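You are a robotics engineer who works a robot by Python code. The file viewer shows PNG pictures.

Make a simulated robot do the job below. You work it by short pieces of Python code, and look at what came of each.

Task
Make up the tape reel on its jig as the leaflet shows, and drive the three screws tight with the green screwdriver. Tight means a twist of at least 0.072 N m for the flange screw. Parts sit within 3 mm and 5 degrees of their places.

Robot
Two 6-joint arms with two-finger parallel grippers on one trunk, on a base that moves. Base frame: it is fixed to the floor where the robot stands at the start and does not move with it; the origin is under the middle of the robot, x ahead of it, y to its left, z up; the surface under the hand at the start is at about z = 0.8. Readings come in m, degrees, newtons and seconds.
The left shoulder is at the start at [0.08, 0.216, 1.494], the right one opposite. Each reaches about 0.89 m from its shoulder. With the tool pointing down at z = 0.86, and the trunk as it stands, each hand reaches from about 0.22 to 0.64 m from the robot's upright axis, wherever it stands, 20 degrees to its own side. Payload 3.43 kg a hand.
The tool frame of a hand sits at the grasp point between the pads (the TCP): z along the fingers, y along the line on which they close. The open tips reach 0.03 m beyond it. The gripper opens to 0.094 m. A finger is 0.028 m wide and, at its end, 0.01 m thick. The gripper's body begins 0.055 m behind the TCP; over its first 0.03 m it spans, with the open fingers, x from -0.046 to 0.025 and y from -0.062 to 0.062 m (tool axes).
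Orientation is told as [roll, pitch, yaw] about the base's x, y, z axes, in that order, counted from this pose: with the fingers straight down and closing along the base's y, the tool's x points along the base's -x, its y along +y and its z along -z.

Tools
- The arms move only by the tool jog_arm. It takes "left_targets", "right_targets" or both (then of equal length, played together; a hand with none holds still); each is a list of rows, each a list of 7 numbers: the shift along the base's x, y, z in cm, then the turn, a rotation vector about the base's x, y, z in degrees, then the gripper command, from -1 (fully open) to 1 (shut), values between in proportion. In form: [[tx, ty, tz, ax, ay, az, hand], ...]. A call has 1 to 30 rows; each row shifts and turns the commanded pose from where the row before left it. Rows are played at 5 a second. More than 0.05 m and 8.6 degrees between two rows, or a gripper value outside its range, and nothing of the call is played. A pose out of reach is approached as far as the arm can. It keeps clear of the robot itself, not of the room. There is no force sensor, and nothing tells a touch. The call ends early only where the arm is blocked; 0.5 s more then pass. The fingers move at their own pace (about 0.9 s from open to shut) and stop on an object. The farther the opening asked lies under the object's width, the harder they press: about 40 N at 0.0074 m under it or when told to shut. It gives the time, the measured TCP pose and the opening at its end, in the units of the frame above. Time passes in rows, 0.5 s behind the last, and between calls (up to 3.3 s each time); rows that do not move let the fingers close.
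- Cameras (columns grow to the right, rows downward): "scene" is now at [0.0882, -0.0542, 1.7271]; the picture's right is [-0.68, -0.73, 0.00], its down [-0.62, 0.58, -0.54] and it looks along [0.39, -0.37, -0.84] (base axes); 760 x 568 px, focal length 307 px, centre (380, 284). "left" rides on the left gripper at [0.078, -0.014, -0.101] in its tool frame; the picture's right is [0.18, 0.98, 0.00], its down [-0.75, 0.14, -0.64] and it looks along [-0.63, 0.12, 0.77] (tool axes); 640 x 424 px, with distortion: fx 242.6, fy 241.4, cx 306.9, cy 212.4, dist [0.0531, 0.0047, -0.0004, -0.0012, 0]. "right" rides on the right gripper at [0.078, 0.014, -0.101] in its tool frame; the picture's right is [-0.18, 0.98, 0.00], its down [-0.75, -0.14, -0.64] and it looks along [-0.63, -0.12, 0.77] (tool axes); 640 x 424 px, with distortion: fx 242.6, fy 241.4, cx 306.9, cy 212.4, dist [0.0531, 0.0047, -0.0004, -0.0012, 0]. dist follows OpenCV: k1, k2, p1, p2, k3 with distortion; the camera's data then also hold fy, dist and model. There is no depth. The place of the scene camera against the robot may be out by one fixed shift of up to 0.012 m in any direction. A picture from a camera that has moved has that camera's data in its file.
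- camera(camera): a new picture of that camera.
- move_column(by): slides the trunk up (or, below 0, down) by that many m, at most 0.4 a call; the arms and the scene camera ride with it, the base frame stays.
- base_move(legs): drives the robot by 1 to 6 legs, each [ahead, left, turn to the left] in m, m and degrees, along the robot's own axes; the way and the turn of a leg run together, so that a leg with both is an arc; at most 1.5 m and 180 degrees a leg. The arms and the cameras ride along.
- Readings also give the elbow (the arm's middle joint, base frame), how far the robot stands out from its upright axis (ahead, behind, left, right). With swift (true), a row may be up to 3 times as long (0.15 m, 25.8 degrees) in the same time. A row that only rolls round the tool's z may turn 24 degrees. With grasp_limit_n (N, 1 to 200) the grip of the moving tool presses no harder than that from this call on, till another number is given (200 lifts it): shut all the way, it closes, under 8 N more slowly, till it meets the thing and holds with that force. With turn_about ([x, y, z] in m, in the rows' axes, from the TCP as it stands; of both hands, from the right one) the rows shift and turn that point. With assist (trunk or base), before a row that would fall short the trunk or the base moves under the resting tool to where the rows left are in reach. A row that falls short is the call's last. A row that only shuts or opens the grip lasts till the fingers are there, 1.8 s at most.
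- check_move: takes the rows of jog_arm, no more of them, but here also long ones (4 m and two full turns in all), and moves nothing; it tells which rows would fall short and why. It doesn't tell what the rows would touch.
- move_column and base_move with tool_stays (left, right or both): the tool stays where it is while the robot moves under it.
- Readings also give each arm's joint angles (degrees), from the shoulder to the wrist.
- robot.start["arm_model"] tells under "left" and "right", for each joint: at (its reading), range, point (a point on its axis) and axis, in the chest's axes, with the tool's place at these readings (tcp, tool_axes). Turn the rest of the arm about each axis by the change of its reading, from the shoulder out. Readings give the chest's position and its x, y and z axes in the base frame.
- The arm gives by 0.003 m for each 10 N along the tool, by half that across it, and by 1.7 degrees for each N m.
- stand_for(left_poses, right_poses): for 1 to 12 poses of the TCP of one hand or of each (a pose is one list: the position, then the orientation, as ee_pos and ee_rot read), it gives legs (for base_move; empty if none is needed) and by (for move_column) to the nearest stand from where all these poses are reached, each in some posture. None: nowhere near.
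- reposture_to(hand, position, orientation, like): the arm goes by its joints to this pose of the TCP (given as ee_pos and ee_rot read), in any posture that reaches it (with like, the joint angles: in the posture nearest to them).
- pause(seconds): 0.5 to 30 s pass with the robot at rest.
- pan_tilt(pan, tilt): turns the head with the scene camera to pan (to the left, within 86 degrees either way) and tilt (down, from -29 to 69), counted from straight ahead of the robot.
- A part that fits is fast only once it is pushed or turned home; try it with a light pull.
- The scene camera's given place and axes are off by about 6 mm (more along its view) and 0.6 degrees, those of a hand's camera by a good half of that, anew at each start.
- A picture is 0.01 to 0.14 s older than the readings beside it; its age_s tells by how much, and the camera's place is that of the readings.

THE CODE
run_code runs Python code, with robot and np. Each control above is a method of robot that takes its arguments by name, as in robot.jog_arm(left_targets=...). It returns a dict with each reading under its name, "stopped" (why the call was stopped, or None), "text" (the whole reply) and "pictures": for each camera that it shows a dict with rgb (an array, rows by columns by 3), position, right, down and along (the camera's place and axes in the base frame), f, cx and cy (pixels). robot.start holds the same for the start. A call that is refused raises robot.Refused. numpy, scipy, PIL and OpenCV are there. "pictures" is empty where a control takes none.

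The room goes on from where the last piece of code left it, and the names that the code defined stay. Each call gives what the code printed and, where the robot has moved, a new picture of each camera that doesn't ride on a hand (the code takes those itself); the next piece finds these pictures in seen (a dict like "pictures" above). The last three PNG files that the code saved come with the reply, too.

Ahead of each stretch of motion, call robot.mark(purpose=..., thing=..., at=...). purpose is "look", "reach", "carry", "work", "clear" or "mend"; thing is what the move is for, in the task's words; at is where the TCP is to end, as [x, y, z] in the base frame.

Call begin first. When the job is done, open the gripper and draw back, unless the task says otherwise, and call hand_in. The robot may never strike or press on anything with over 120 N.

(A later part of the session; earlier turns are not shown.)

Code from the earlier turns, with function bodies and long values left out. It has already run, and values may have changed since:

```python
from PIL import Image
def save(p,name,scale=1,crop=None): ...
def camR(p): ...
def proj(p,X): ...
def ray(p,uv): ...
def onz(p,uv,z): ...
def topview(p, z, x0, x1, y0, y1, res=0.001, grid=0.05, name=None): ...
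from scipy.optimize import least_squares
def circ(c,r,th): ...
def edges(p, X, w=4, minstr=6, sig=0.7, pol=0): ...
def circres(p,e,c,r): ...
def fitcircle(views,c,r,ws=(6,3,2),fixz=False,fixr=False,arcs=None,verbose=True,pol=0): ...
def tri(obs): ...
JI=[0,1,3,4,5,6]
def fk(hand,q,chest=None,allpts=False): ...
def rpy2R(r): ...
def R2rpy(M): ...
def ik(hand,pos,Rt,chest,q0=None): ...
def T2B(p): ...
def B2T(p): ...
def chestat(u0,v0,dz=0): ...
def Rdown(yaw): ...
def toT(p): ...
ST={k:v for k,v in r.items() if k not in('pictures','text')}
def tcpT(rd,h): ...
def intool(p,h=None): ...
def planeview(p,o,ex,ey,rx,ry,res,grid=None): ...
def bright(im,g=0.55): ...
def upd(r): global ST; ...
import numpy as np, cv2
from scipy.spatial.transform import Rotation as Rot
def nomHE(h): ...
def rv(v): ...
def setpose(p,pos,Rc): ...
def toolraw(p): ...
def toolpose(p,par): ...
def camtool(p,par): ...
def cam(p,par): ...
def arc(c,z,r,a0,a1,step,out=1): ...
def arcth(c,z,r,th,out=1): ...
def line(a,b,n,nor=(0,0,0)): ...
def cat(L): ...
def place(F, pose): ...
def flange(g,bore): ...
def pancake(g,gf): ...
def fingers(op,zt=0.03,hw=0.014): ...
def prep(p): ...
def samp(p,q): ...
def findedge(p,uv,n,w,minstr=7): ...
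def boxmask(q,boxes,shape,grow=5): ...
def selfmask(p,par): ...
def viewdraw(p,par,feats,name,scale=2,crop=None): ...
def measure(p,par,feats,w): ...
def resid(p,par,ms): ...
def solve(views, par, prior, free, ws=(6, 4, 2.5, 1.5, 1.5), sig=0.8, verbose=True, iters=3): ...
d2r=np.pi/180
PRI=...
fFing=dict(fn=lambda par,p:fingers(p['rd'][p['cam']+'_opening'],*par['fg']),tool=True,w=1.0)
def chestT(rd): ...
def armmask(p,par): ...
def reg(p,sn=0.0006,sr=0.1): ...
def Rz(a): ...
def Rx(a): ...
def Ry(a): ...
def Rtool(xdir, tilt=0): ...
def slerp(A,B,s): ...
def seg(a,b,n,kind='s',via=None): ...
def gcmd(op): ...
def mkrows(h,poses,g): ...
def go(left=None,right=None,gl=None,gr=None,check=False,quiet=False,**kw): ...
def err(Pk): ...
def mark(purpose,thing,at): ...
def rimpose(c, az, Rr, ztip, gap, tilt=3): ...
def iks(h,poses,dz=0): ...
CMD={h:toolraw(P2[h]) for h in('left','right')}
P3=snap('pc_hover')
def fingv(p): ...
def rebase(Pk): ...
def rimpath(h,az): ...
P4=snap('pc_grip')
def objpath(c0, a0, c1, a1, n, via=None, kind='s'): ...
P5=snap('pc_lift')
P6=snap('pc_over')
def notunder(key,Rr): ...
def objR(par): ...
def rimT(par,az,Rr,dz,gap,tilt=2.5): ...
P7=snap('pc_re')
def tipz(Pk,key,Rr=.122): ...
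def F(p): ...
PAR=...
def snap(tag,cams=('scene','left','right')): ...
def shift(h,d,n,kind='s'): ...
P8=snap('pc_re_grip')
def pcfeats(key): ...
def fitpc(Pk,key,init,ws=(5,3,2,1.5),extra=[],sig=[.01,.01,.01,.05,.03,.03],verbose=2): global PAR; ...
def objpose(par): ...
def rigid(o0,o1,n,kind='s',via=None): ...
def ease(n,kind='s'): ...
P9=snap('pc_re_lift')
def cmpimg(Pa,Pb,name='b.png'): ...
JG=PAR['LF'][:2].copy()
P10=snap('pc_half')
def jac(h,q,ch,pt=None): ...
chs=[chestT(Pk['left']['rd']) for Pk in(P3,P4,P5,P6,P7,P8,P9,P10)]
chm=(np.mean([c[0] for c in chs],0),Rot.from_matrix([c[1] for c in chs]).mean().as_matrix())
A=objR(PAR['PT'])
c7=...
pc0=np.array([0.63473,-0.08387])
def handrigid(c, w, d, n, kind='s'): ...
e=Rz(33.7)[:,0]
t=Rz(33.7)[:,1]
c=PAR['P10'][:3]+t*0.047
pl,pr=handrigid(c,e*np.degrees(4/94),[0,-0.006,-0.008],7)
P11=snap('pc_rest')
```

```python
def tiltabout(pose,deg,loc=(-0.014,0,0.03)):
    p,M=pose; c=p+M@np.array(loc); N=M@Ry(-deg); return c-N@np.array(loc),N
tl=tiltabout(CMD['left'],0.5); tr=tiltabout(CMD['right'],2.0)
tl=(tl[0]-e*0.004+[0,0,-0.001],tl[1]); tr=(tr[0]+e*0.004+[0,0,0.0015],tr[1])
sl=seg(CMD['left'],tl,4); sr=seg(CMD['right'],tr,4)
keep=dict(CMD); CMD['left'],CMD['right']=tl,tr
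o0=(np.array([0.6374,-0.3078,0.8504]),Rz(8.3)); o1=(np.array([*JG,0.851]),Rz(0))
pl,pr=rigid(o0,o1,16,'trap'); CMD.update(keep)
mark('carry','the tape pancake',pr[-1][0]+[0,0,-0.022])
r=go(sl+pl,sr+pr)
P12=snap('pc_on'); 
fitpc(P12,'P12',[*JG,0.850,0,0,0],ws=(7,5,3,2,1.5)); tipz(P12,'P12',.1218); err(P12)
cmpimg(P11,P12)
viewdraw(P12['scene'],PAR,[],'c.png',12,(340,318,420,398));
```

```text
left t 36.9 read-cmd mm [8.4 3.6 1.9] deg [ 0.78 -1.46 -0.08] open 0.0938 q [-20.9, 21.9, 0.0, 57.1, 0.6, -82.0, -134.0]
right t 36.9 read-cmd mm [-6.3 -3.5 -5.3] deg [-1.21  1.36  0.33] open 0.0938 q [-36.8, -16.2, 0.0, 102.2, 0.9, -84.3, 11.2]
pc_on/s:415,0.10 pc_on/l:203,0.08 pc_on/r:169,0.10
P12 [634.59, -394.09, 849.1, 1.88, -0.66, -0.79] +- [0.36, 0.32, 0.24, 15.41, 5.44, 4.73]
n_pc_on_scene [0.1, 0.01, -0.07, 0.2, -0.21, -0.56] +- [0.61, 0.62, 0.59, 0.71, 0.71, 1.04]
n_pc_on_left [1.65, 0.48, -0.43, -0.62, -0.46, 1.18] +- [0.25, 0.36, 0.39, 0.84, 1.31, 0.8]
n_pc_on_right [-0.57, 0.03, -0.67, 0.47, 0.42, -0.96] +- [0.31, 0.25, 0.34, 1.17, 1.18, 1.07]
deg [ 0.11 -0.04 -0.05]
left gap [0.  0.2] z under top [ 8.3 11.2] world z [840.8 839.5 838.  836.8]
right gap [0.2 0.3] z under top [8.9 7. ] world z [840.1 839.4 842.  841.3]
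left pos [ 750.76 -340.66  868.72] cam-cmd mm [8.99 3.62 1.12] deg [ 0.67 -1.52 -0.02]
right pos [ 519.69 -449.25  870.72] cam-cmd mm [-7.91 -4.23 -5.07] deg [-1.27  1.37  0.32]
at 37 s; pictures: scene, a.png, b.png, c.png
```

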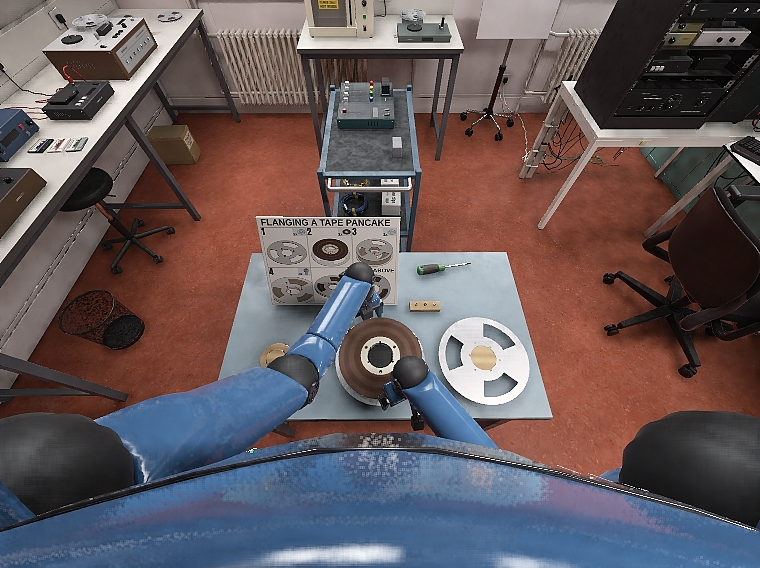

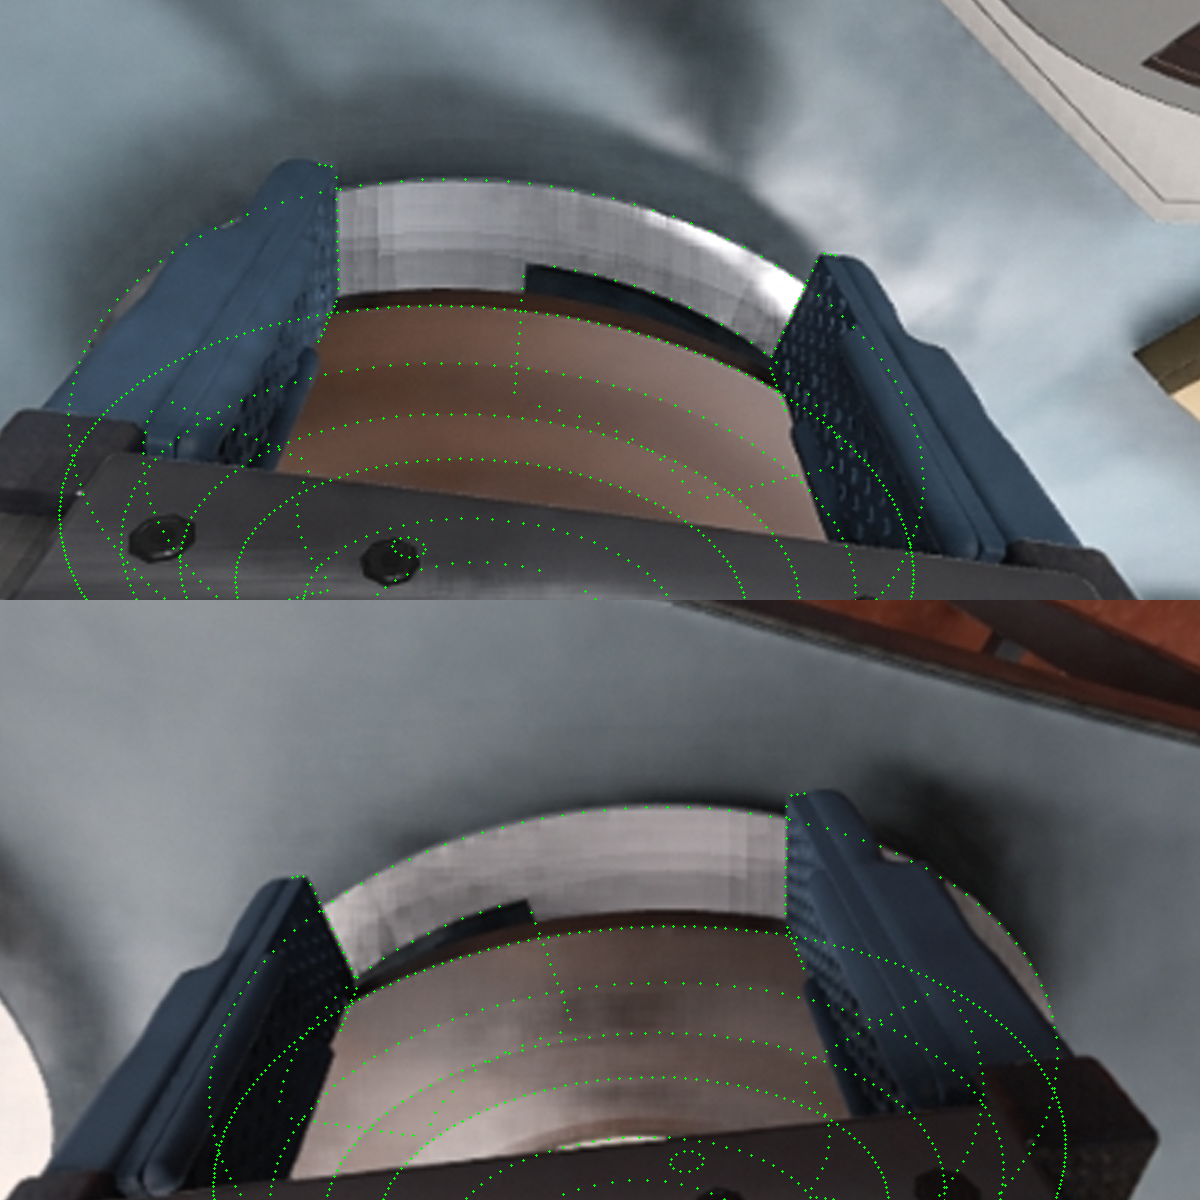

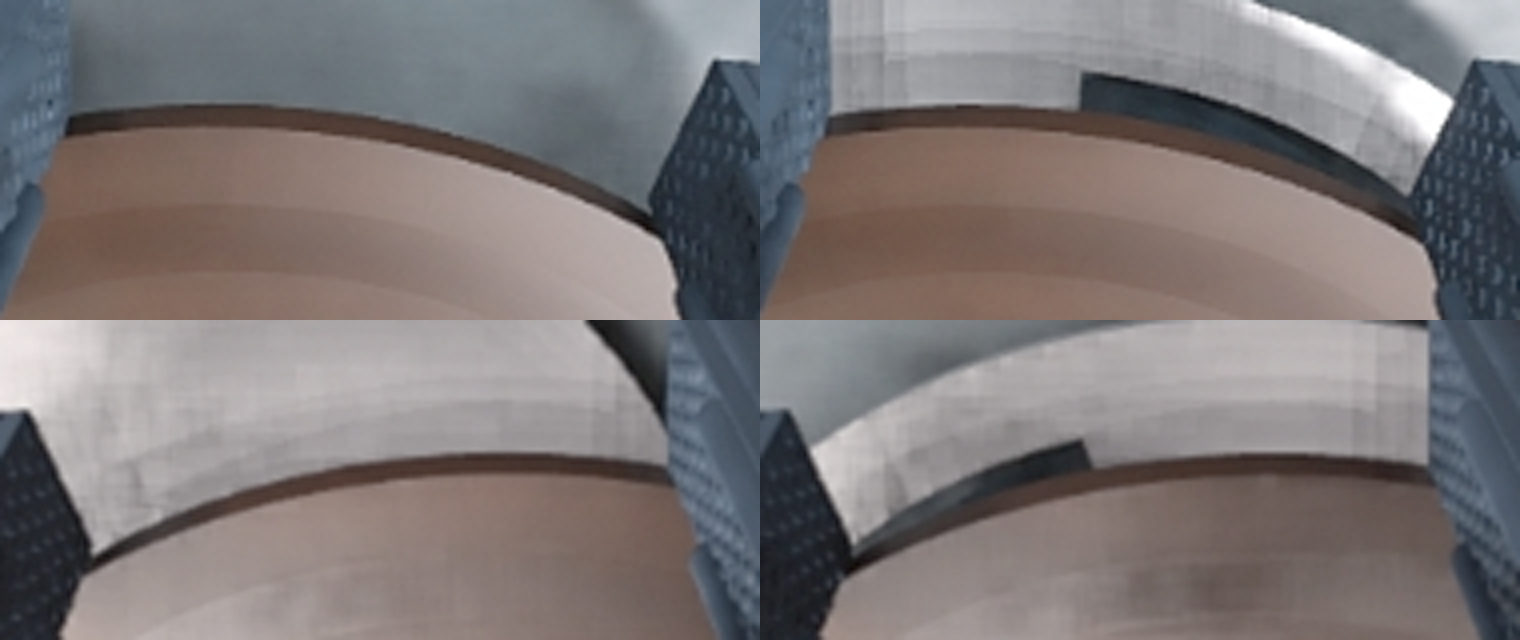

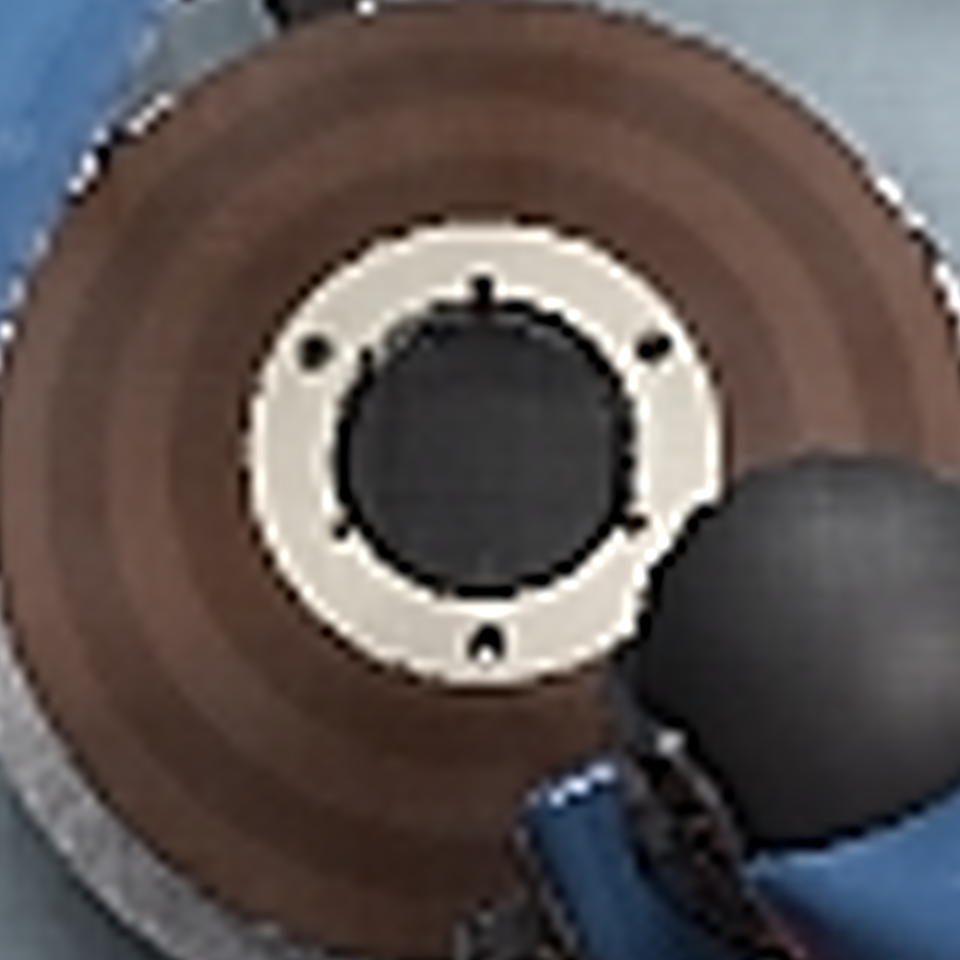

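```python
pl,pr=handrigid([*JG,0.85],[0,0,0],[0.0002,0.0005,-0.0205],9)
mark('carry','the tape pancake',pr[-1][0])
r=go(pl,pr)
P13=snap('pc_down'); 
fitpc(P13,'P13',[*JG,0.830,0,0,0],ws=(7,5,3,2,1.5)); tipz(P13,'P13',.1218); err(P13)
viewdraw(P13['scene'],PAR,[],'c.png',12,(340,318,420,398));
```

```text
left t 39.1 read-cmd mm [8.9 4.7 4.3] deg [ 0.42 -1.41 -0.06] open 0.0938 q [-20.7, 23.4, 0.0, 51.3, 0.9, -77.5, -134.3]
right t 39.1 read-cmd mm [-7.6 -3.8 -5.2] deg [-1.3   1.09  0.32] open 0.0938 q [-37.0, -15.4, 0.0, 97.8, 0.6, -80.6, 11.4]
pc_down/s:439,0.10 pc_down/l:187,0.08 pc_down/r:164,0.10
P13 [634.45, -393.68, 830.57, 3.9, 10.61, -13.14] +- [0.39, 0.32, 0.37, 18.34, 5.7, 4.91]
n_pc_down_scene [0.11, -0.01, -0.14, 0.12, -0.14, -0.19] +- [0.61, 0.62, 0.58, 0.71, 0.71, 1.04]
n_pc_down_left [0.5, 0.53, -0.15, -0.75, -0.22, 1.22] +- [0.39, 0.45, 0.43, 0.93, 1.32, 1.03]
n_pc_down_right [-0.31, 0.46, -0.97, 0.88, 0.28, -0.25] +- [0.35, 0.32, 0.35, 1.23, 1.17, 1.22]
deg [ 0.22  0.61 -0.75]
left gap [-0.8  0. ] z under top [ 9.3 11.3] world z [823.3 822.  820.9 819.7]
right gap [0.3 0. ] z under top [8.6 7.4] world z [819.9 819.1 821.5 820.7]
left pos [ 750.54 -340.96  851.45] cam-cmd mm [8.57 2.82 4.36] deg [ 0.47 -1.67  0.02]
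right pos [ 519.86 -449.16  850.27] cam-cmd mm [-7.94 -4.64 -5.01] deg [-1.34  1.14  0.36]
at 39 s; pictures: scene, a.png, c.png
```

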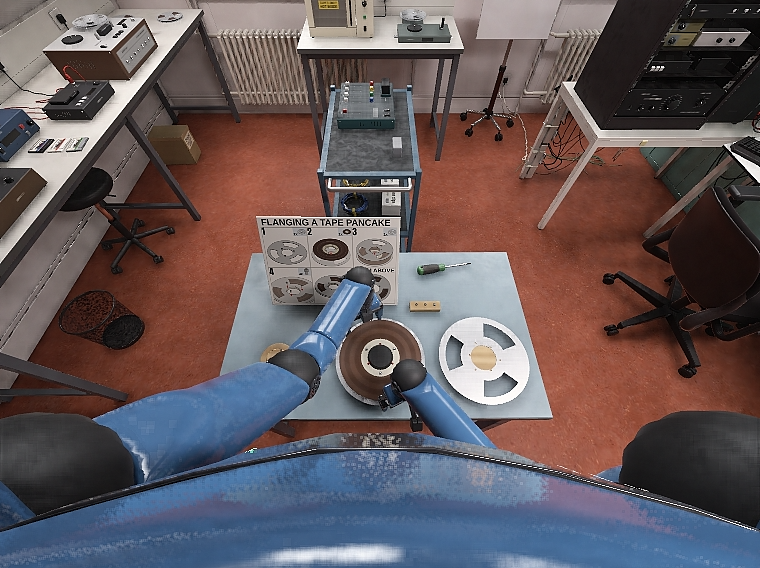

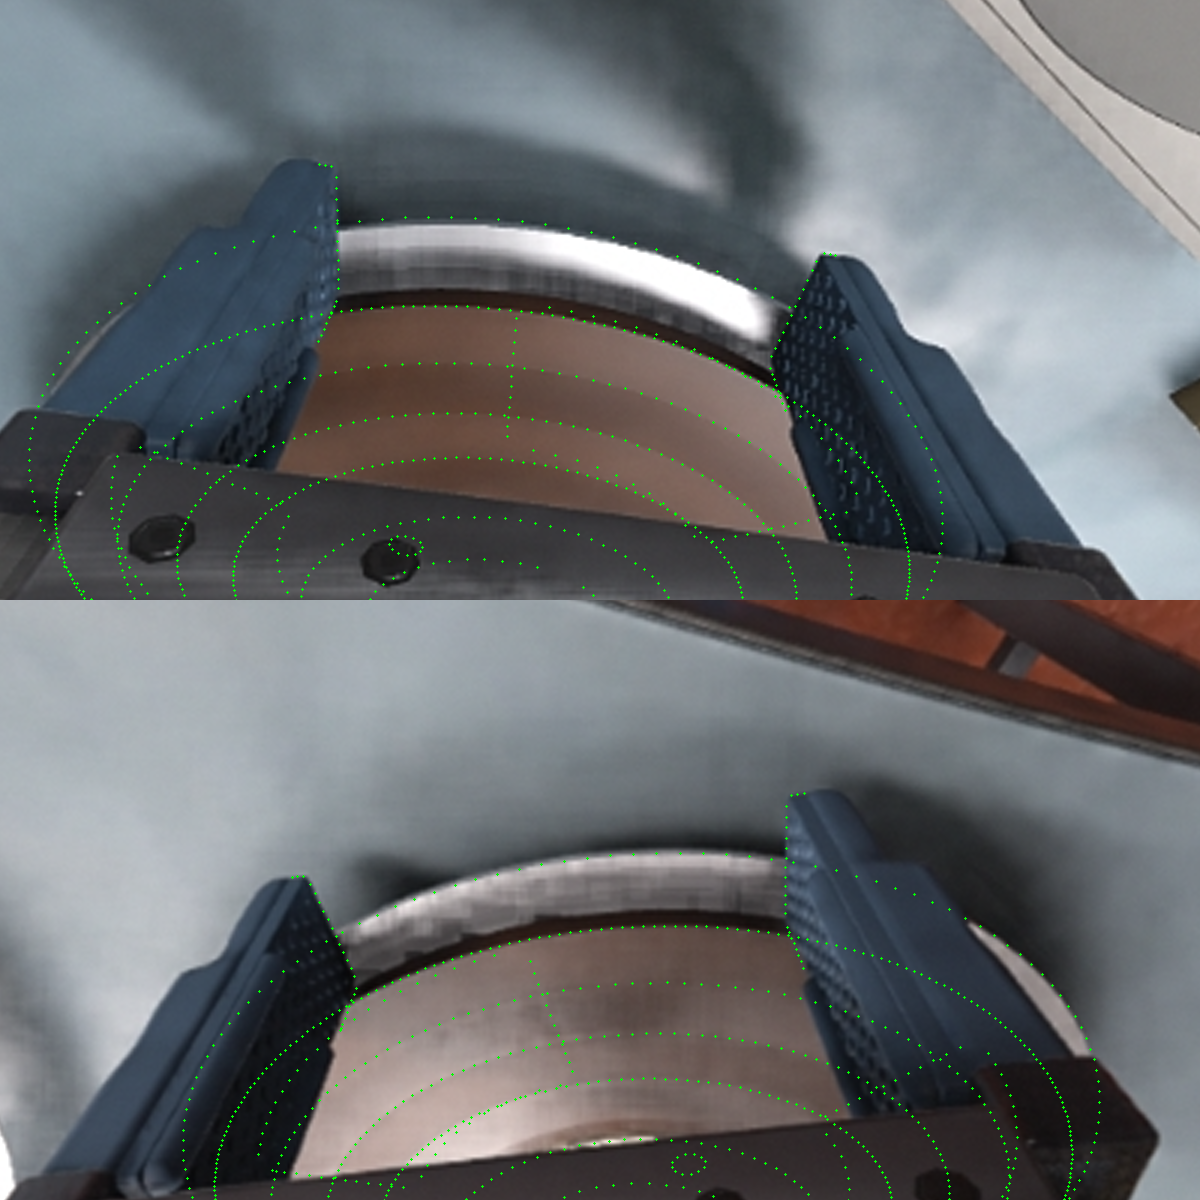

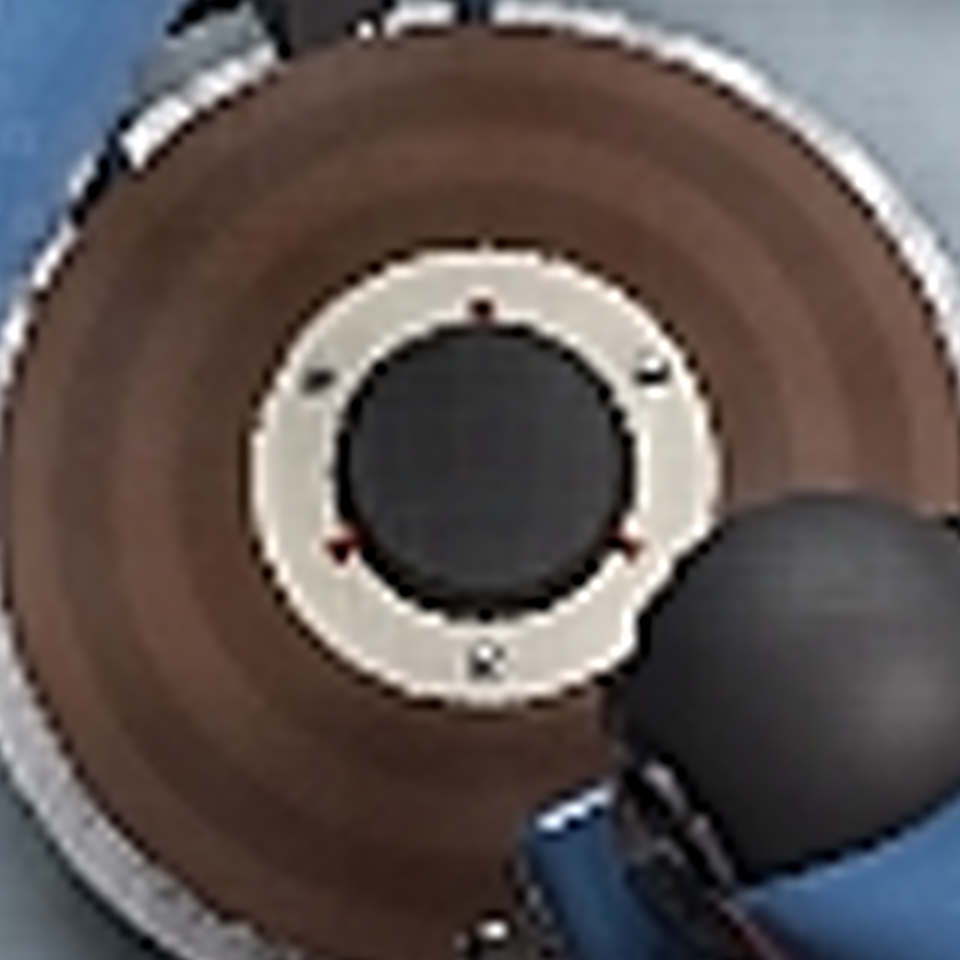

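```python
data=[(P9,41.5),(P10,33.4),(P12,25.2)]
def model(x):
    c=np.exp(x[:6]); Fs=np.r_[x[6],x[7],1.0]; W=x[8]; res=[]
    for k,(Pk,az) in enumerate(data):
        for i,(h,s) in enumerate((('left',1),('right',-1))):
            p=Pk[h]; q=p['rd'][h+'_joint angles']; f=np.r_[s*Rz(az)[:2,0]*Fs[k],-W,0,0,0]
            if 'Jt' not in p: p['Jt']=jac(h,q,chm,(-.014,0,.026)); p['J0']=jac(h,q,chm)
            d=p['J0']@(c*(p['Jt'].T@f))
            pos,M=toolpose(p,PAR); cp,cM=p['cmd'][h]
            res+=[(pos-cp-d[:3]-x[9+3*i:12+3*i])/0.0007,(Rot.from_matrix(M@cM.T).as_rotvec()-d[3:])/(0.2*d2r)]
    return np.r_[np.concatenate(res),x[9:]/0.0007,(x[:6]-np.log(0.03))/2]
s=least_squares(model,np.r_[np.log([.02,.02,.02,.05,.05,.05]),.55,.55,.1,np.zeros(6)],x_scale=np.r_[np.ones(9),np.ones(6)*1e-3])
CJ=np.exp(s.x[:6]); print(np.round(CJ,4),np.round(s.x[6:9],3),np.round(s.x[9:]*1000,1),np.sqrt(np.mean(s.fun**2)))
J=jac('left',robot.start['left_joint angles'],chm); print('vertical give per unit',(J@np.diag(CJ)@J.T)[2,2],'diag',np.diag(J@np.diag(CJ)@J.T))
def defl(h,pose,f,dz=0,pt=(-.014,0,.022)):
    ch=(chm[0]+[0,0,dz],chm[1]); q,e_=ik(h,*pose,ch,ST[h+'_joint angles'])
    d=jac(h,q,ch)@(CJ*(jac(h,q,ch,pt).T@np.r_[f,0,0,0])); return d,q,e_
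UFc=PAR['UF'][:2].copy()
for az0 in(100,110,120):
  for c_,az in((UFc,az0),((UFc+JG)/2,az0+20),(JG,az0+40)):
    for h,a in(('left',az),('right',az-180)):
        d,q,e_=defl(h,rimpose(c_,a,.1335,.815,0,3),Rz(a)[:,0]); print(az,h,np.round(q).astype(int),round(e_,3),np.round(d[:3]@Rz(a)*1000,1),np.round(np.degrees(d[3:]@Rz(a)),2))
```

```text
[0.0174 0.0063 0.0288 0.1063 0.0847 0.0301] [0.506 0.588 0.151] [ 0.8 -0.1 -1.1 -0.   0.3 -0.7] 0.753386975967109
vertical give per unit 0.004643168843740755 diag [0.00640688 0.00830809 0.00464317 0.10438351 0.1156581  0.05355296]
100 left [-53  25   0  46   1 -69 -28] 0.0 [ 9.8  0.7 -4.8] [ 0.29 -1.78  0.01]
100 right [  36   14    0   65    2  -80 -136] 0.0 [8.7 0.9 3. ] [ 0.28 -1.61 -0.13]
120 left [-45   0   0  82   1 -79 -15] 0.0 [ 9.1  0.6 -4.4] [ 0.12 -1.82  0.02]
120 right [  11    9    0   71    2  -82 -131] 0.0 [8.4 0.9 2.7] [ 0.26 -1.57 -0.15]
140 left [-32 -17   0  98   0 -78  -8] 0.0 [ 9.2  0.5 -4.1] [ 0.08 -1.85 -0.01]
140 right [ -15   18    0   58    3  -78 -126] 0.0 [8.7 0.8 2.5] [ 0.29 -1.51 -0.13]
110 left [-56  23   0  50   1 -70 -15] 0.0 [ 9.9  0.4 -5.2] [ 0.16 -1.88  0.01]
110 right [  33   17    0   60    2  -79 -144] 0.0 [9.1 0.8 3.5] [ 0.28 -1.69 -0.11]
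130 left [-50  -1   0  83   0 -79   0] 0.0 [ 9.2  0.  -4.5] [ 0.   -1.85  0.  ]
130 right [   8   13    0   66    2  -81 -139] 0.0 [8.8 0.9 3.1] [ 0.27 -1.64 -0.13]
150 left [-38 -17   0  98   0 -78   8] 0.0 [ 9.2 -0.5 -4.1] [-0.07 -1.85  0.01]
150 right [ -17   23    0   51    2  -76 -134] 0.0 [9.2 0.8 3.1] [ 0.32 -1.58 -0.1 ]
120 left [-59  22   0  52   0 -71  -1] 0.0 [10.   0.  -5.3] [ 0.01 -1.92  0.  ]
120 right [  30   20    0   55    2  -78 -151] 0.0 [9.5 0.7 3.9] [ 0.26 -1.76 -0.08]
140 left [-54   0   0  82  -1 -79  14] 0.0 [ 9.1 -0.6 -4.4] [-0.12 -1.82 -0.02]
140 right [   5   16    0   62    2  -80 -146] 0.0 [9.1 0.8 3.6] [ 0.27 -1.71 -0.1 ]
160 left [-44 -16   0  97  -1 -78  24] 0.0 [ 8.7 -1.3 -3.8] [-0.19 -1.77  0.01]
160 right [ -19   27    0   44    2  -73 -142] 0.0 [9.6 0.9 3.6] [ 0.35 -1.67 -0.06]
at 39 s; pictures: none, as the robot has not moved
```

```python
e=Rz(25.2)[:,0]
def chain(h,*parts):
    cur=CMD[h]; out=[]
    for pt in parts:
        tgt,n=pt[0],pt[1]; kind=pt[2] if len(pt)>2 else 's'; via=pt[3] if len(pt)>3 else None
        if not isinstance(tgt,tuple): tgt=(cur[0]+np.array(tgt,float),cur[1])
        out+=seg(cur,tgt,n,kind,via); cur=out[-1]
    return out
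pl=chain('left',(e*0.014+[0,0,0.0025],5,'lin'),(e*0.008+[0,0,0.055],5,'s'))
pr=chain('right',(-e*0.014+[0,0,-0.0035],5,'lin'),(-e*0.008+[0,0,0.061],5,'s'))
mark('clear','the tape pancake',pr[-1][0])
r=go(pl,pr)
P14=snap('pc_free'); 
fitpc(P14,'P14',[*JG,0.8286,0,0,0],ws=(5,3,2,1.5)); err(P14)
a=viewdraw(P14['left'],PAR,[],None,6,(200,150,400,270)); b=viewdraw(P14['right'],PAR,[],None,6,(230,150,430,270))
Image.fromarray(np.vstack([a,b])).save('b.png')
```

```text
left t 41.4 read-cmd mm [ 0.9  0.8 -1.1] deg [0.01 0.17 0.32] open 0.0938 q [-18.9, 23.1, 0.0, 61.6, 1.8, -89.1, -135.5]
right t 41.4 read-cmd mm [ 1.1  0.5 -2.8] deg [-0.18 -0.37  0.13] open 0.0938 q [-38.0, -20.0, 0.0, 112.3, 0.6, -88.7, 12.6]
pc_free/s:511,0.12 pc_free/l:333,0.09 pc_free/r:336,0.10
P14 [635.13, -394.19, 828.46, 6.95, 3.48, -2.17] +- [0.29, 0.23, 0.38, 7.37, 2.83, 3.08]
n_pc_free_scene [0.13, -0.08, -0.25, 0.03, -0.11, -0.12] +- [0.61, 0.62, 0.56, 0.67, 0.68, 0.88]
n_pc_free_left [0.6, 0.83, 0.12, -0.16, -0.36, 1.54] +- [0.35, 0.31, 0.43, 0.92, 1.32, 1.01]
n_pc_free_right [-1.16, 1.07, -0.42, -0.05, -0.29, -0.39] +- [0.27, 0.3, 0.35, 1.06, 1.12, 0.97]
deg [ 0.4   0.2  -0.12]
left pos [ 763.5  -333.22  903.99] cam-cmd mm [ 1.63  1.19 -0.61] deg [0.01 0.15 0.41]
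right pos [ 507.2  -453.98  911.17] cam-cmd mm [-0.7  -0.09 -1.61] deg [-0.21 -0.23  0.11]
at 41 s; pictures: scene, a.png, b.png
```

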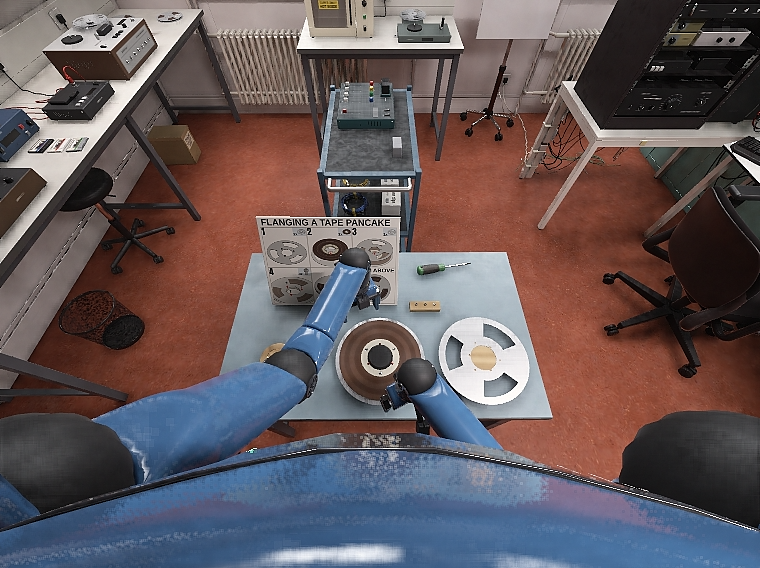

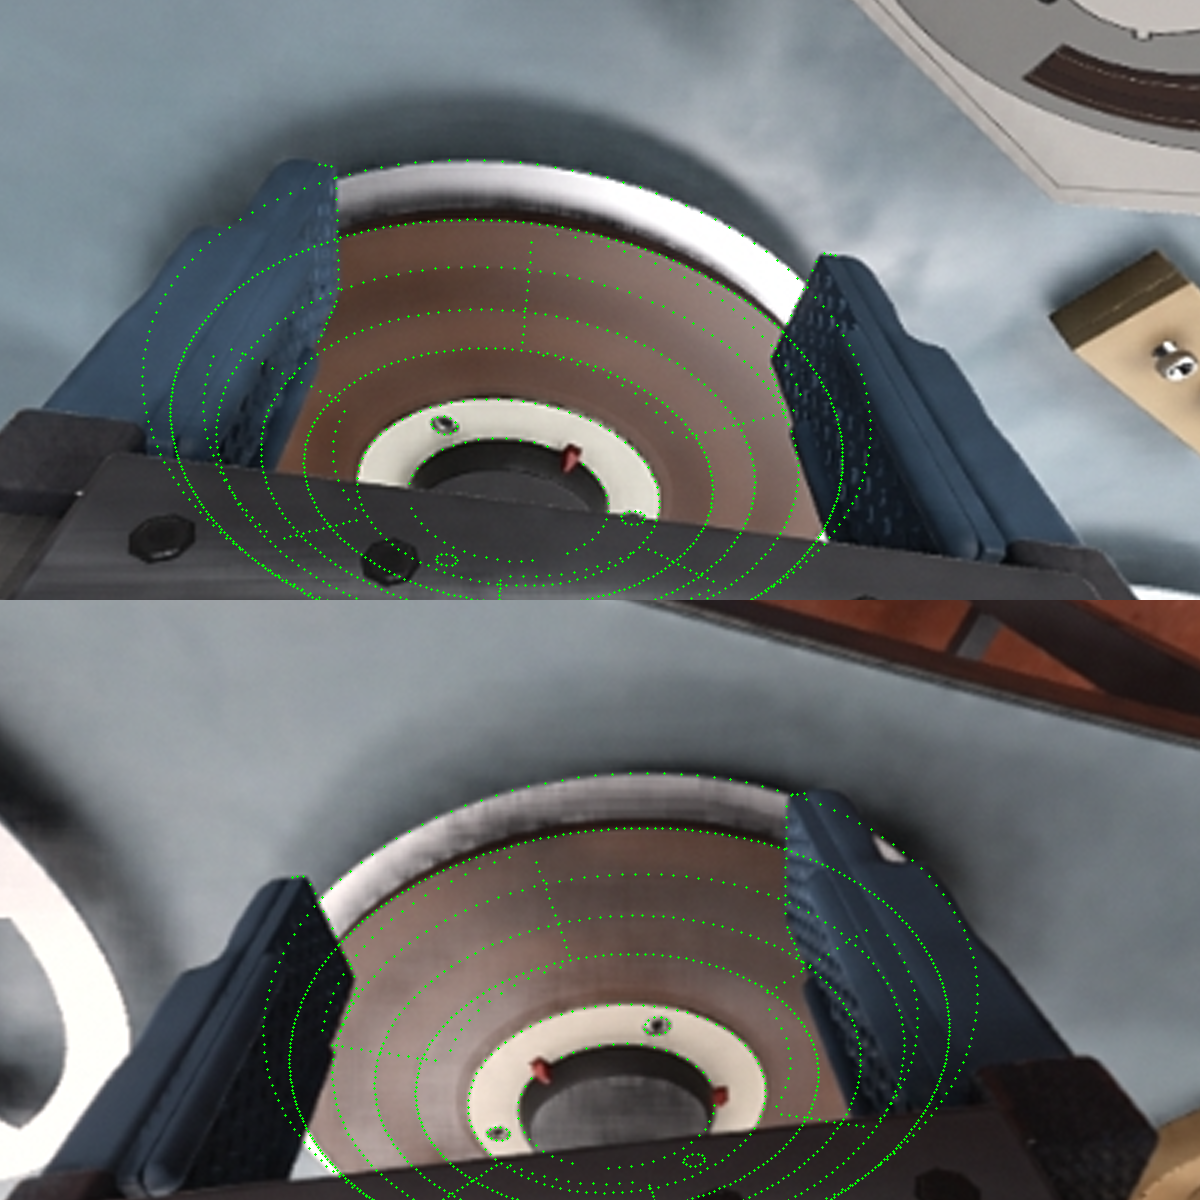

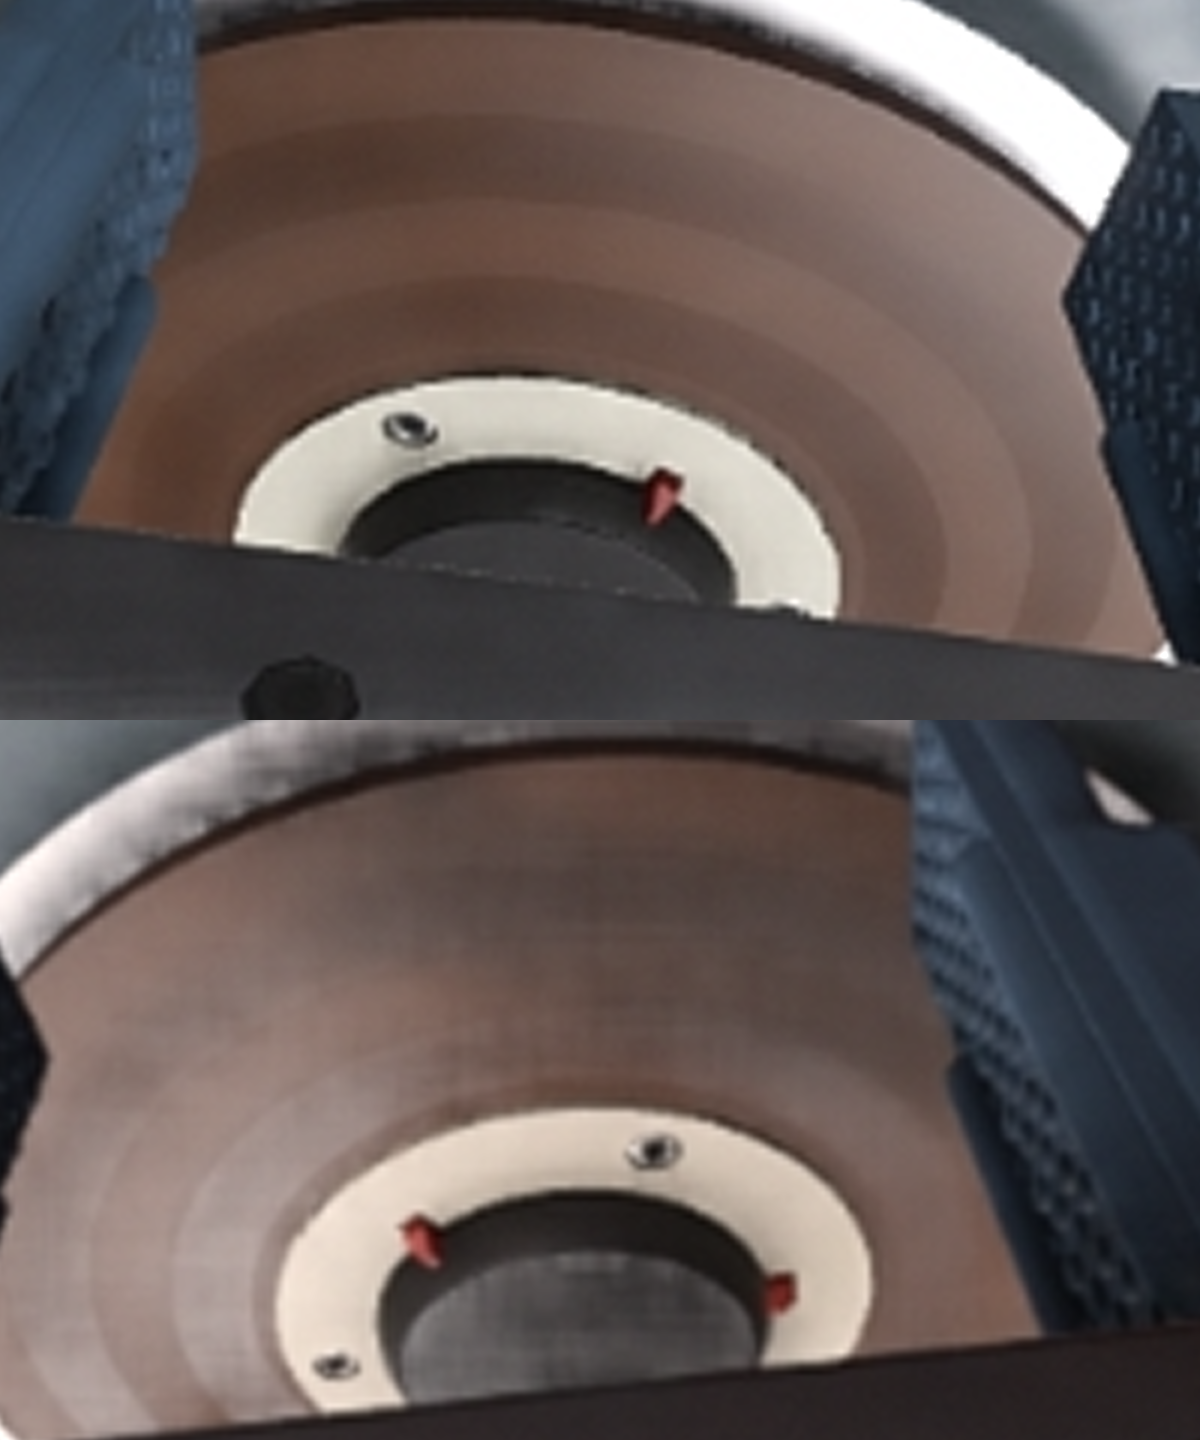

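```python
OFF={'left':np.array([0.001,0.0003,-0.0009]),'right':np.array([-0.0003,0.0002,-0.0008])}
def aim(h,pose): return pose[0]-OFF[h],pose[1]
AZ=115
gl_=aim('left',rimpose(UFc,AZ,.1335,.8075,.005,4.5)); gr_=aim('right',rimpose(UFc,AZ-180,.1335,.8075,.005,4.5))
def approach(h,tgt,n,via,nrot=None):
    ps=seg(CMD[h],tgt,n,'s',via); nrot=nrot or n-4
    rs=[slerp(CMD[h][1],tgt[1],s) for s in ease(nrot)]+[tgt[1]]*(n-nrot)
    return [(p,M) for (p,_),M in zip(ps,rs)]
pl=approach('left',gl_,24,[[0.70,-0.40,0.92],gl_[0]+[0,0,0.09],gl_[0]+[0,0,0.08],gl_[0]+[0,0,0.05],gl_[0]+[0,0,0.03]],17)
pr=approach('right',gr_,24,[[0.55,-0.66,0.92],gr_[0]+[0,-0.01,0.09],gr_[0]+[0,-0.005,0.08],gr_[0]+[0,0,0.05],gr_[0]+[0,0,0.03]],17)
for (p,M),(p2,M2) in zip(pl,pr):
    o=[]
    for pp_,MM in((p,M),(p2,M2)):
        c=np.array([pp_+MM@[-.014,s*.047,.03] for s in(-1,1)]); c2=np.array([pp_+MM@[.014,s*.057,.03] for s in(-1,1)])
        o.append(np.round(np.r_[np.linalg.norm(c[:,:2]-UFc,axis=1),np.linalg.norm(c2[:,:2]-JG,axis=1).min(),c2[:,2].min()]*1000))
    print(o,round(np.linalg.norm(p-p2),3))
go(pl,pr,check=True)
```

```text
[array([413., 344., 159., 872.]), array([228., 322., 163., 881.])] 0.28
[array([404., 338., 149., 874.]), array([212., 306., 165., 881.])] 0.277
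[array([389., 326., 131., 876.]), array([186., 279., 170., 882.])] 0.271
[array([367., 310., 106., 878.]), array([151., 244., 182., 883.])] 0.263
[array([340., 287.,  73., 881.]), array([110., 201., 204., 885.])] 0.254
[array([307., 261.,  34., 883.]), array([ 65., 153., 236., 886.])] 0.246
[array([273., 233.,  10., 885.]), array([ 23., 106., 275., 887.])] 0.242
[array([240., 206.,  54., 886.]), array([ 30.,  64., 316., 887.])] 0.245
[array([212., 182.,  96., 886.]), array([ 65.,  45., 356., 886.])] 0.253
[array([189., 163., 127., 884.]), array([ 94.,  59., 392., 884.])] 0.263
[array([172., 149., 134., 880.]), array([116.,  83., 421., 880.])] 0.274
[array([160., 141., 140., 875.]), array([129., 104., 441., 875.])] 0.282
[array([152., 138., 143., 869.]), array([136., 119., 447., 869.])] 0.288
[array([146., 137., 144., 862.]), array([139., 129., 448., 862.])] 0.291
[array([142., 137., 144., 854.]), array([139., 135., 447., 854.])] 0.293
[array([140., 138., 144., 846.]), array([139., 138., 446., 846.])] 0.293
[array([139., 138., 144., 838.]), array([139., 139., 446., 838.])] 0.293
[array([139., 138., 144., 831.]), array([139., 139., 446., 831.])] 0.293
[array([139., 138., 144., 824.]), array([139., 139., 445., 824.])] 0.293
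[array([139., 138., 144., 818.]), array([139., 138., 445., 818.])] 0.293
[array([139., 138., 144., 813.]), array([139., 138., 445., 813.])] 0.293
[array([139., 138., 144., 809.]), array([139., 138., 445., 809.])] 0.293
[array([139., 138., 144., 807.]), array([139., 138., 445., 807.])] 0.293
[array([139., 138., 144., 806.]), array([139., 138., 445., 806.])] 0.293
max step [(np.float64(3.6), np.float64(8.11), 24), (np.float64(5.04), np.float64(8.1), 24)]
every row is in reach
at 41 s; pictures: scene
```

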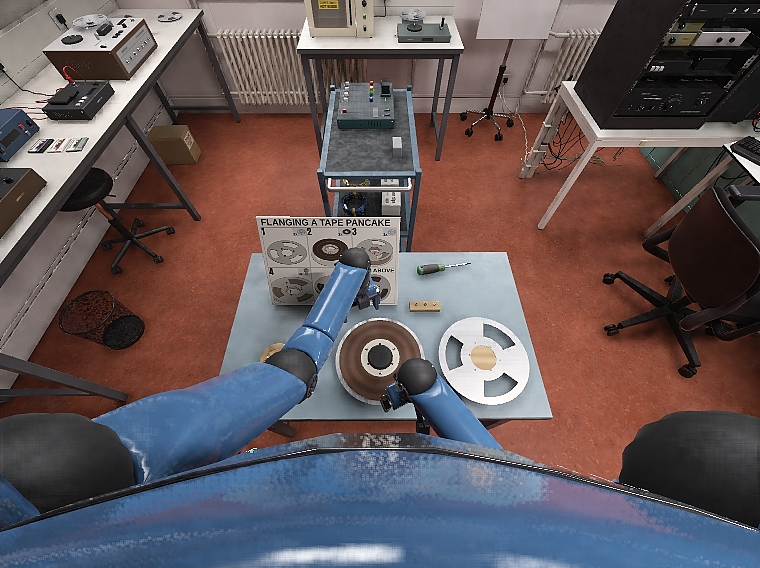

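```python
pl=approach('left',gl_,25,[[0.70,-0.40,0.92],gl_[0]+[0,0,0.09],gl_[0]+[0,0,0.08],gl_[0]+[0,0,0.05],gl_[0]+[0,0,0.03]],18)
pr=approach('right',gr_,25,[[0.55,-0.65,0.92],gr_[0]+[0,-0.01,0.09],gr_[0]+[0,-0.005,0.08],gr_[0]+[0,0,0.05],gr_[0]+[0,0,0.03]],18)
mark('reach','the upper flange',gr_[0])
r=go(pl,pr)
P15=snap('uf_pre')
fLFr=dict(fn=lambda par,p:place(arcth((0,0),0,par['gF'][0],np.radians(np.arange(0,360,1.))),par['LF']))
def uffeats(key): return dict(fn=lambda par,p:place(flange(par['gF'],True),par[key]),face=0.12), dict(fn=lambda par,p:place(flange(par['gF'],True),par[key]),face=2,w=0.5)
def fituf(Pk,key,init,ws=(5,3,2,1.5),sig=[.01,.01,.01,.05,.03,.03],verbose=2):
    global PAR
    PAR[key]=np.array(init,float); PRI[key]=(PAR[key].copy(),sig)
    a,b=uffeats(key); lf=dict(fLFr,vis=notunder(key,0.137))
    pcs=[dict(f,vis=notunder(key,0.137)) for f in pcfeats('P14')]
    vs=[(p,[a,lf,pcs[0]] if p['cam']=='scene' else [b,lf]+pcs) for p in Pk.values()]
    PAR=solve(vs,PAR,PRI,[key]+['n_%s_%s'%(p['tag'],p['cam']) for p in Pk.values()],ws=ws,verbose=verbose)
    a_=viewdraw(Pk['left'],PAR,[a,fLFr,fFing],None,3,(120,80,520,280)); b_=viewdraw(Pk['right'],PAR,[a,fLFr,fFing],None,3,(120,80,520,280))
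    Image.fromarray(np.vstack([a_,b_])).save('a.png')
    print('deg',np.round(np.degrees(PAR[key][3:]),2))
fituf(P15,'U15',[*PAR['UF'],0,0],sig=[.0004,.0004,.0003,.002,1e-5,1e-5]); tipz(P15,'U15',.1335); err(P15)
```

```text
left t 46.8 read-cmd mm [0.6 0.6 0.1] deg [-0.   0.   0.2] open 0.0938 q [-56.9, 20.6, 0.0, 52.8, 0.7, -68.9, -8.0]
right t 46.8 read-cmd mm [-0.   1.1 -0.6] deg [ 0.27 -0.1  -0.22] open 0.0938 q [32.5, 21.1, 0.0, 52.0, 2.8, -76.9, -148.2]
uf_pre/s:444,0.11 uf_pre/l:301,0.20 uf_pre/r:41,0.34
U15 [635.03, -703.48, 818.88, -697.01, 0.0, 0.0] +- [0.27, 0.24, 0.25, 1.71, 0.01, 0.01]
n_uf_pre_scene [0.01, -0.04, -0.06, -0.12, 0.02, 0.17] +- [0.61, 0.62, 0.57, 0.67, 0.66, 0.95]
n_uf_pre_left [-0.53, 0.98, 0.42, 0.4, -2.12, 0.73] +- [0.24, 0.08, 0.19, 1.3, 1.15, 1.15]
n_uf_pre_right [-0.42, 0.45, 0.42, -0.07, 0.1, -0.08] +- [0.44, 0.52, 0.57, 1.39, 1.39, 1.38]
deg [-39.94   0.     0.  ]
left gap [5.5 6.2] z under top [11.8 11.7] world z [807.  804.9 807.2 805. ]
right gap [4.2 3.5] z under top [11.6 11.9] world z [807.3 805.  807.  804.8]
left pos [ 572.94 -569.7   835.95] cam-cmd mm [ 0.71  1.31 -1.26] deg [ 0.08 -0.08  0.28]
right pos [ 697.04 -835.07  835.93] cam-cmd mm [-0.14  1.02 -1.18] deg [ 0.22 -0.09 -0.12]
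at 47 s; pictures: scene, a.png
```

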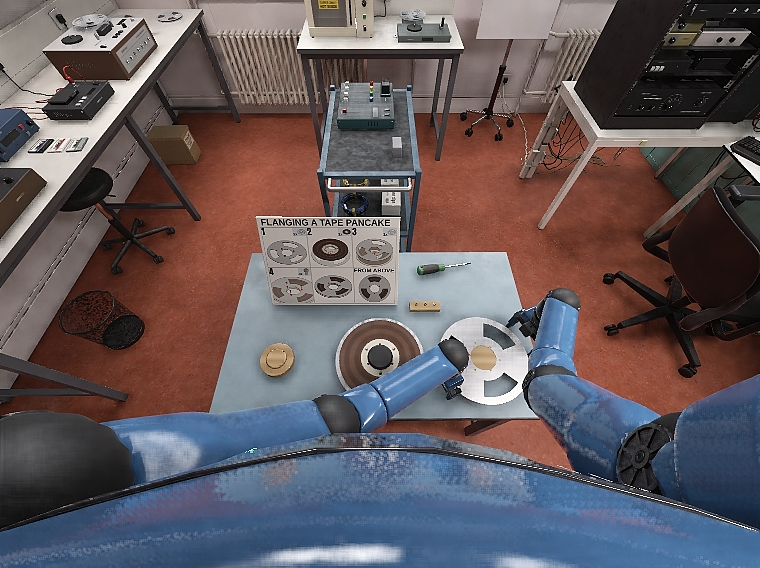

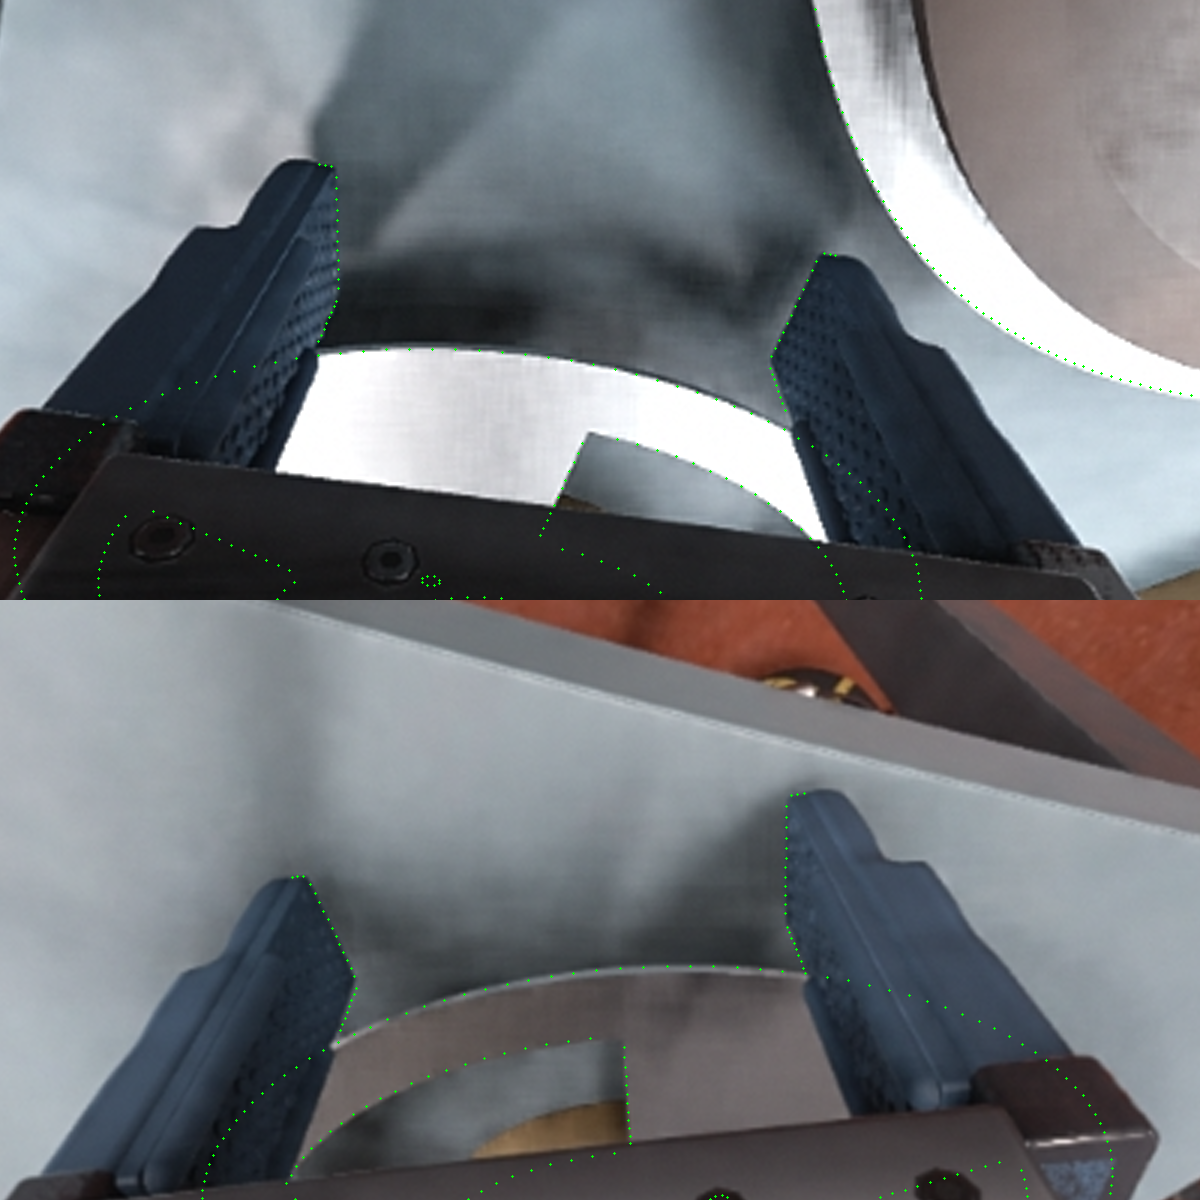

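```python
def loaded(h,pose,f):
    d,q,e_=defl(h,pose,f)
    if e_>0.01: print('reach!',h,e_)
    return pose[0]-d[:3]-OFF[h],rv(-d[3:])@pose[1]
def holdposes(c,az,ztip,F,W,gap=-0.0005,tilt=2.5):
    return [loaded(h,rimpose(c,a,.1335,ztip,gap,tilt),Rz(a)[:,0]*F+[0,0,-W]) for h,a in(('left',az),('right',az-180))]
OFF={'left':np.array([0.0008,0.0008,-0.001]),'right':np.array([-0.0002,0.0007,-0.001])}
UFc=PAR['U15'][:2].copy()
h0=holdposes(UFc,AZ,0.807,0,0); h1=holdposes(UFc,AZ,0.807,1.15,0); h2=holdposes(UFc,AZ,0.843,1.15,0.065)
pl=chain('left',(h0[0],3,'lin'),(h1[0],5,'lin'),(h2[0],10,'trap')); pr=chain('right',(h0[1],3,'lin'),(h1[1],5,'lin'),(h2[1],10,'trap'))
mark('carry','the upper flange',h2[1][0])
r=go(pl,pr)
P16=snap('uf_lift')
fituf(P16,'U16',[*UFc,0.855,PAR['U15'][3],0,0]); tipz(P16,'U16',.1335); err(P16)
```

```text
left t 50.7 read-cmd mm [-4.4 15.3 -9.2] deg [ 0.53  0.45 -0.08] open 0.0938 q [-56.9, 18.9, 0.0, 61.9, 0.6, -77.0, -8.2]
right t 50.7 read-cmd mm [ 2.6 -3.4 -0.8] deg [-0.2  -0.56 -0.01] open 0.0938 q [31.5, 16.3, 0.0, 65.5, 2.4, -85.0, -147.0]
uf_lift/s:422,0.11 uf_lift/l:356,0.24 uf_lift/r:36,0.12
U16 [633.13, -698.68, 852.94, -690.43, -8.24, 2.38] +- [0.44, 0.49, 0.6, 3.27, 5.52, 6.13]
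n_uf_lift_scene [0.03, -0.06, -0.0, -0.28, 0.01, 0.37] +- [0.62, 0.62, 0.63, 0.74, 0.66, 1.13]
n_uf_lift_left [-0.27, 0.81, -0.6, 0.31, -0.45, 0.42] +- [0.25, 0.11, 0.22, 1.33, 1.19, 1.26]
n_uf_lift_right [-0.32, -0.25, -0.08, 0.04, -0.0, 0.12] +- [0.56, 0.65, 0.69, 1.39, 1.39, 1.39]
deg [-39.56  -0.47   0.14]
left gap [-0.8 -0.5] z under top [11.3 10.9] world z [841.1 839.3 841.  839.2]
right gap [-1.  -1.1] z under top [14.  14.6] world z [839.5 837.5 839.4 837.4]
left pos [ 574.44 -571.42  870.08] cam-cmd mm [-5.41 15.95 -9.28] deg [ 0.78  0.54 -0.01]
right pos [ 692.48 -825.49  868.38] cam-cmd mm [ 2.54 -3.48 -1.17] deg [-0.29 -0.45 -0.13]
at 51 s; pictures: scene, a.png
```

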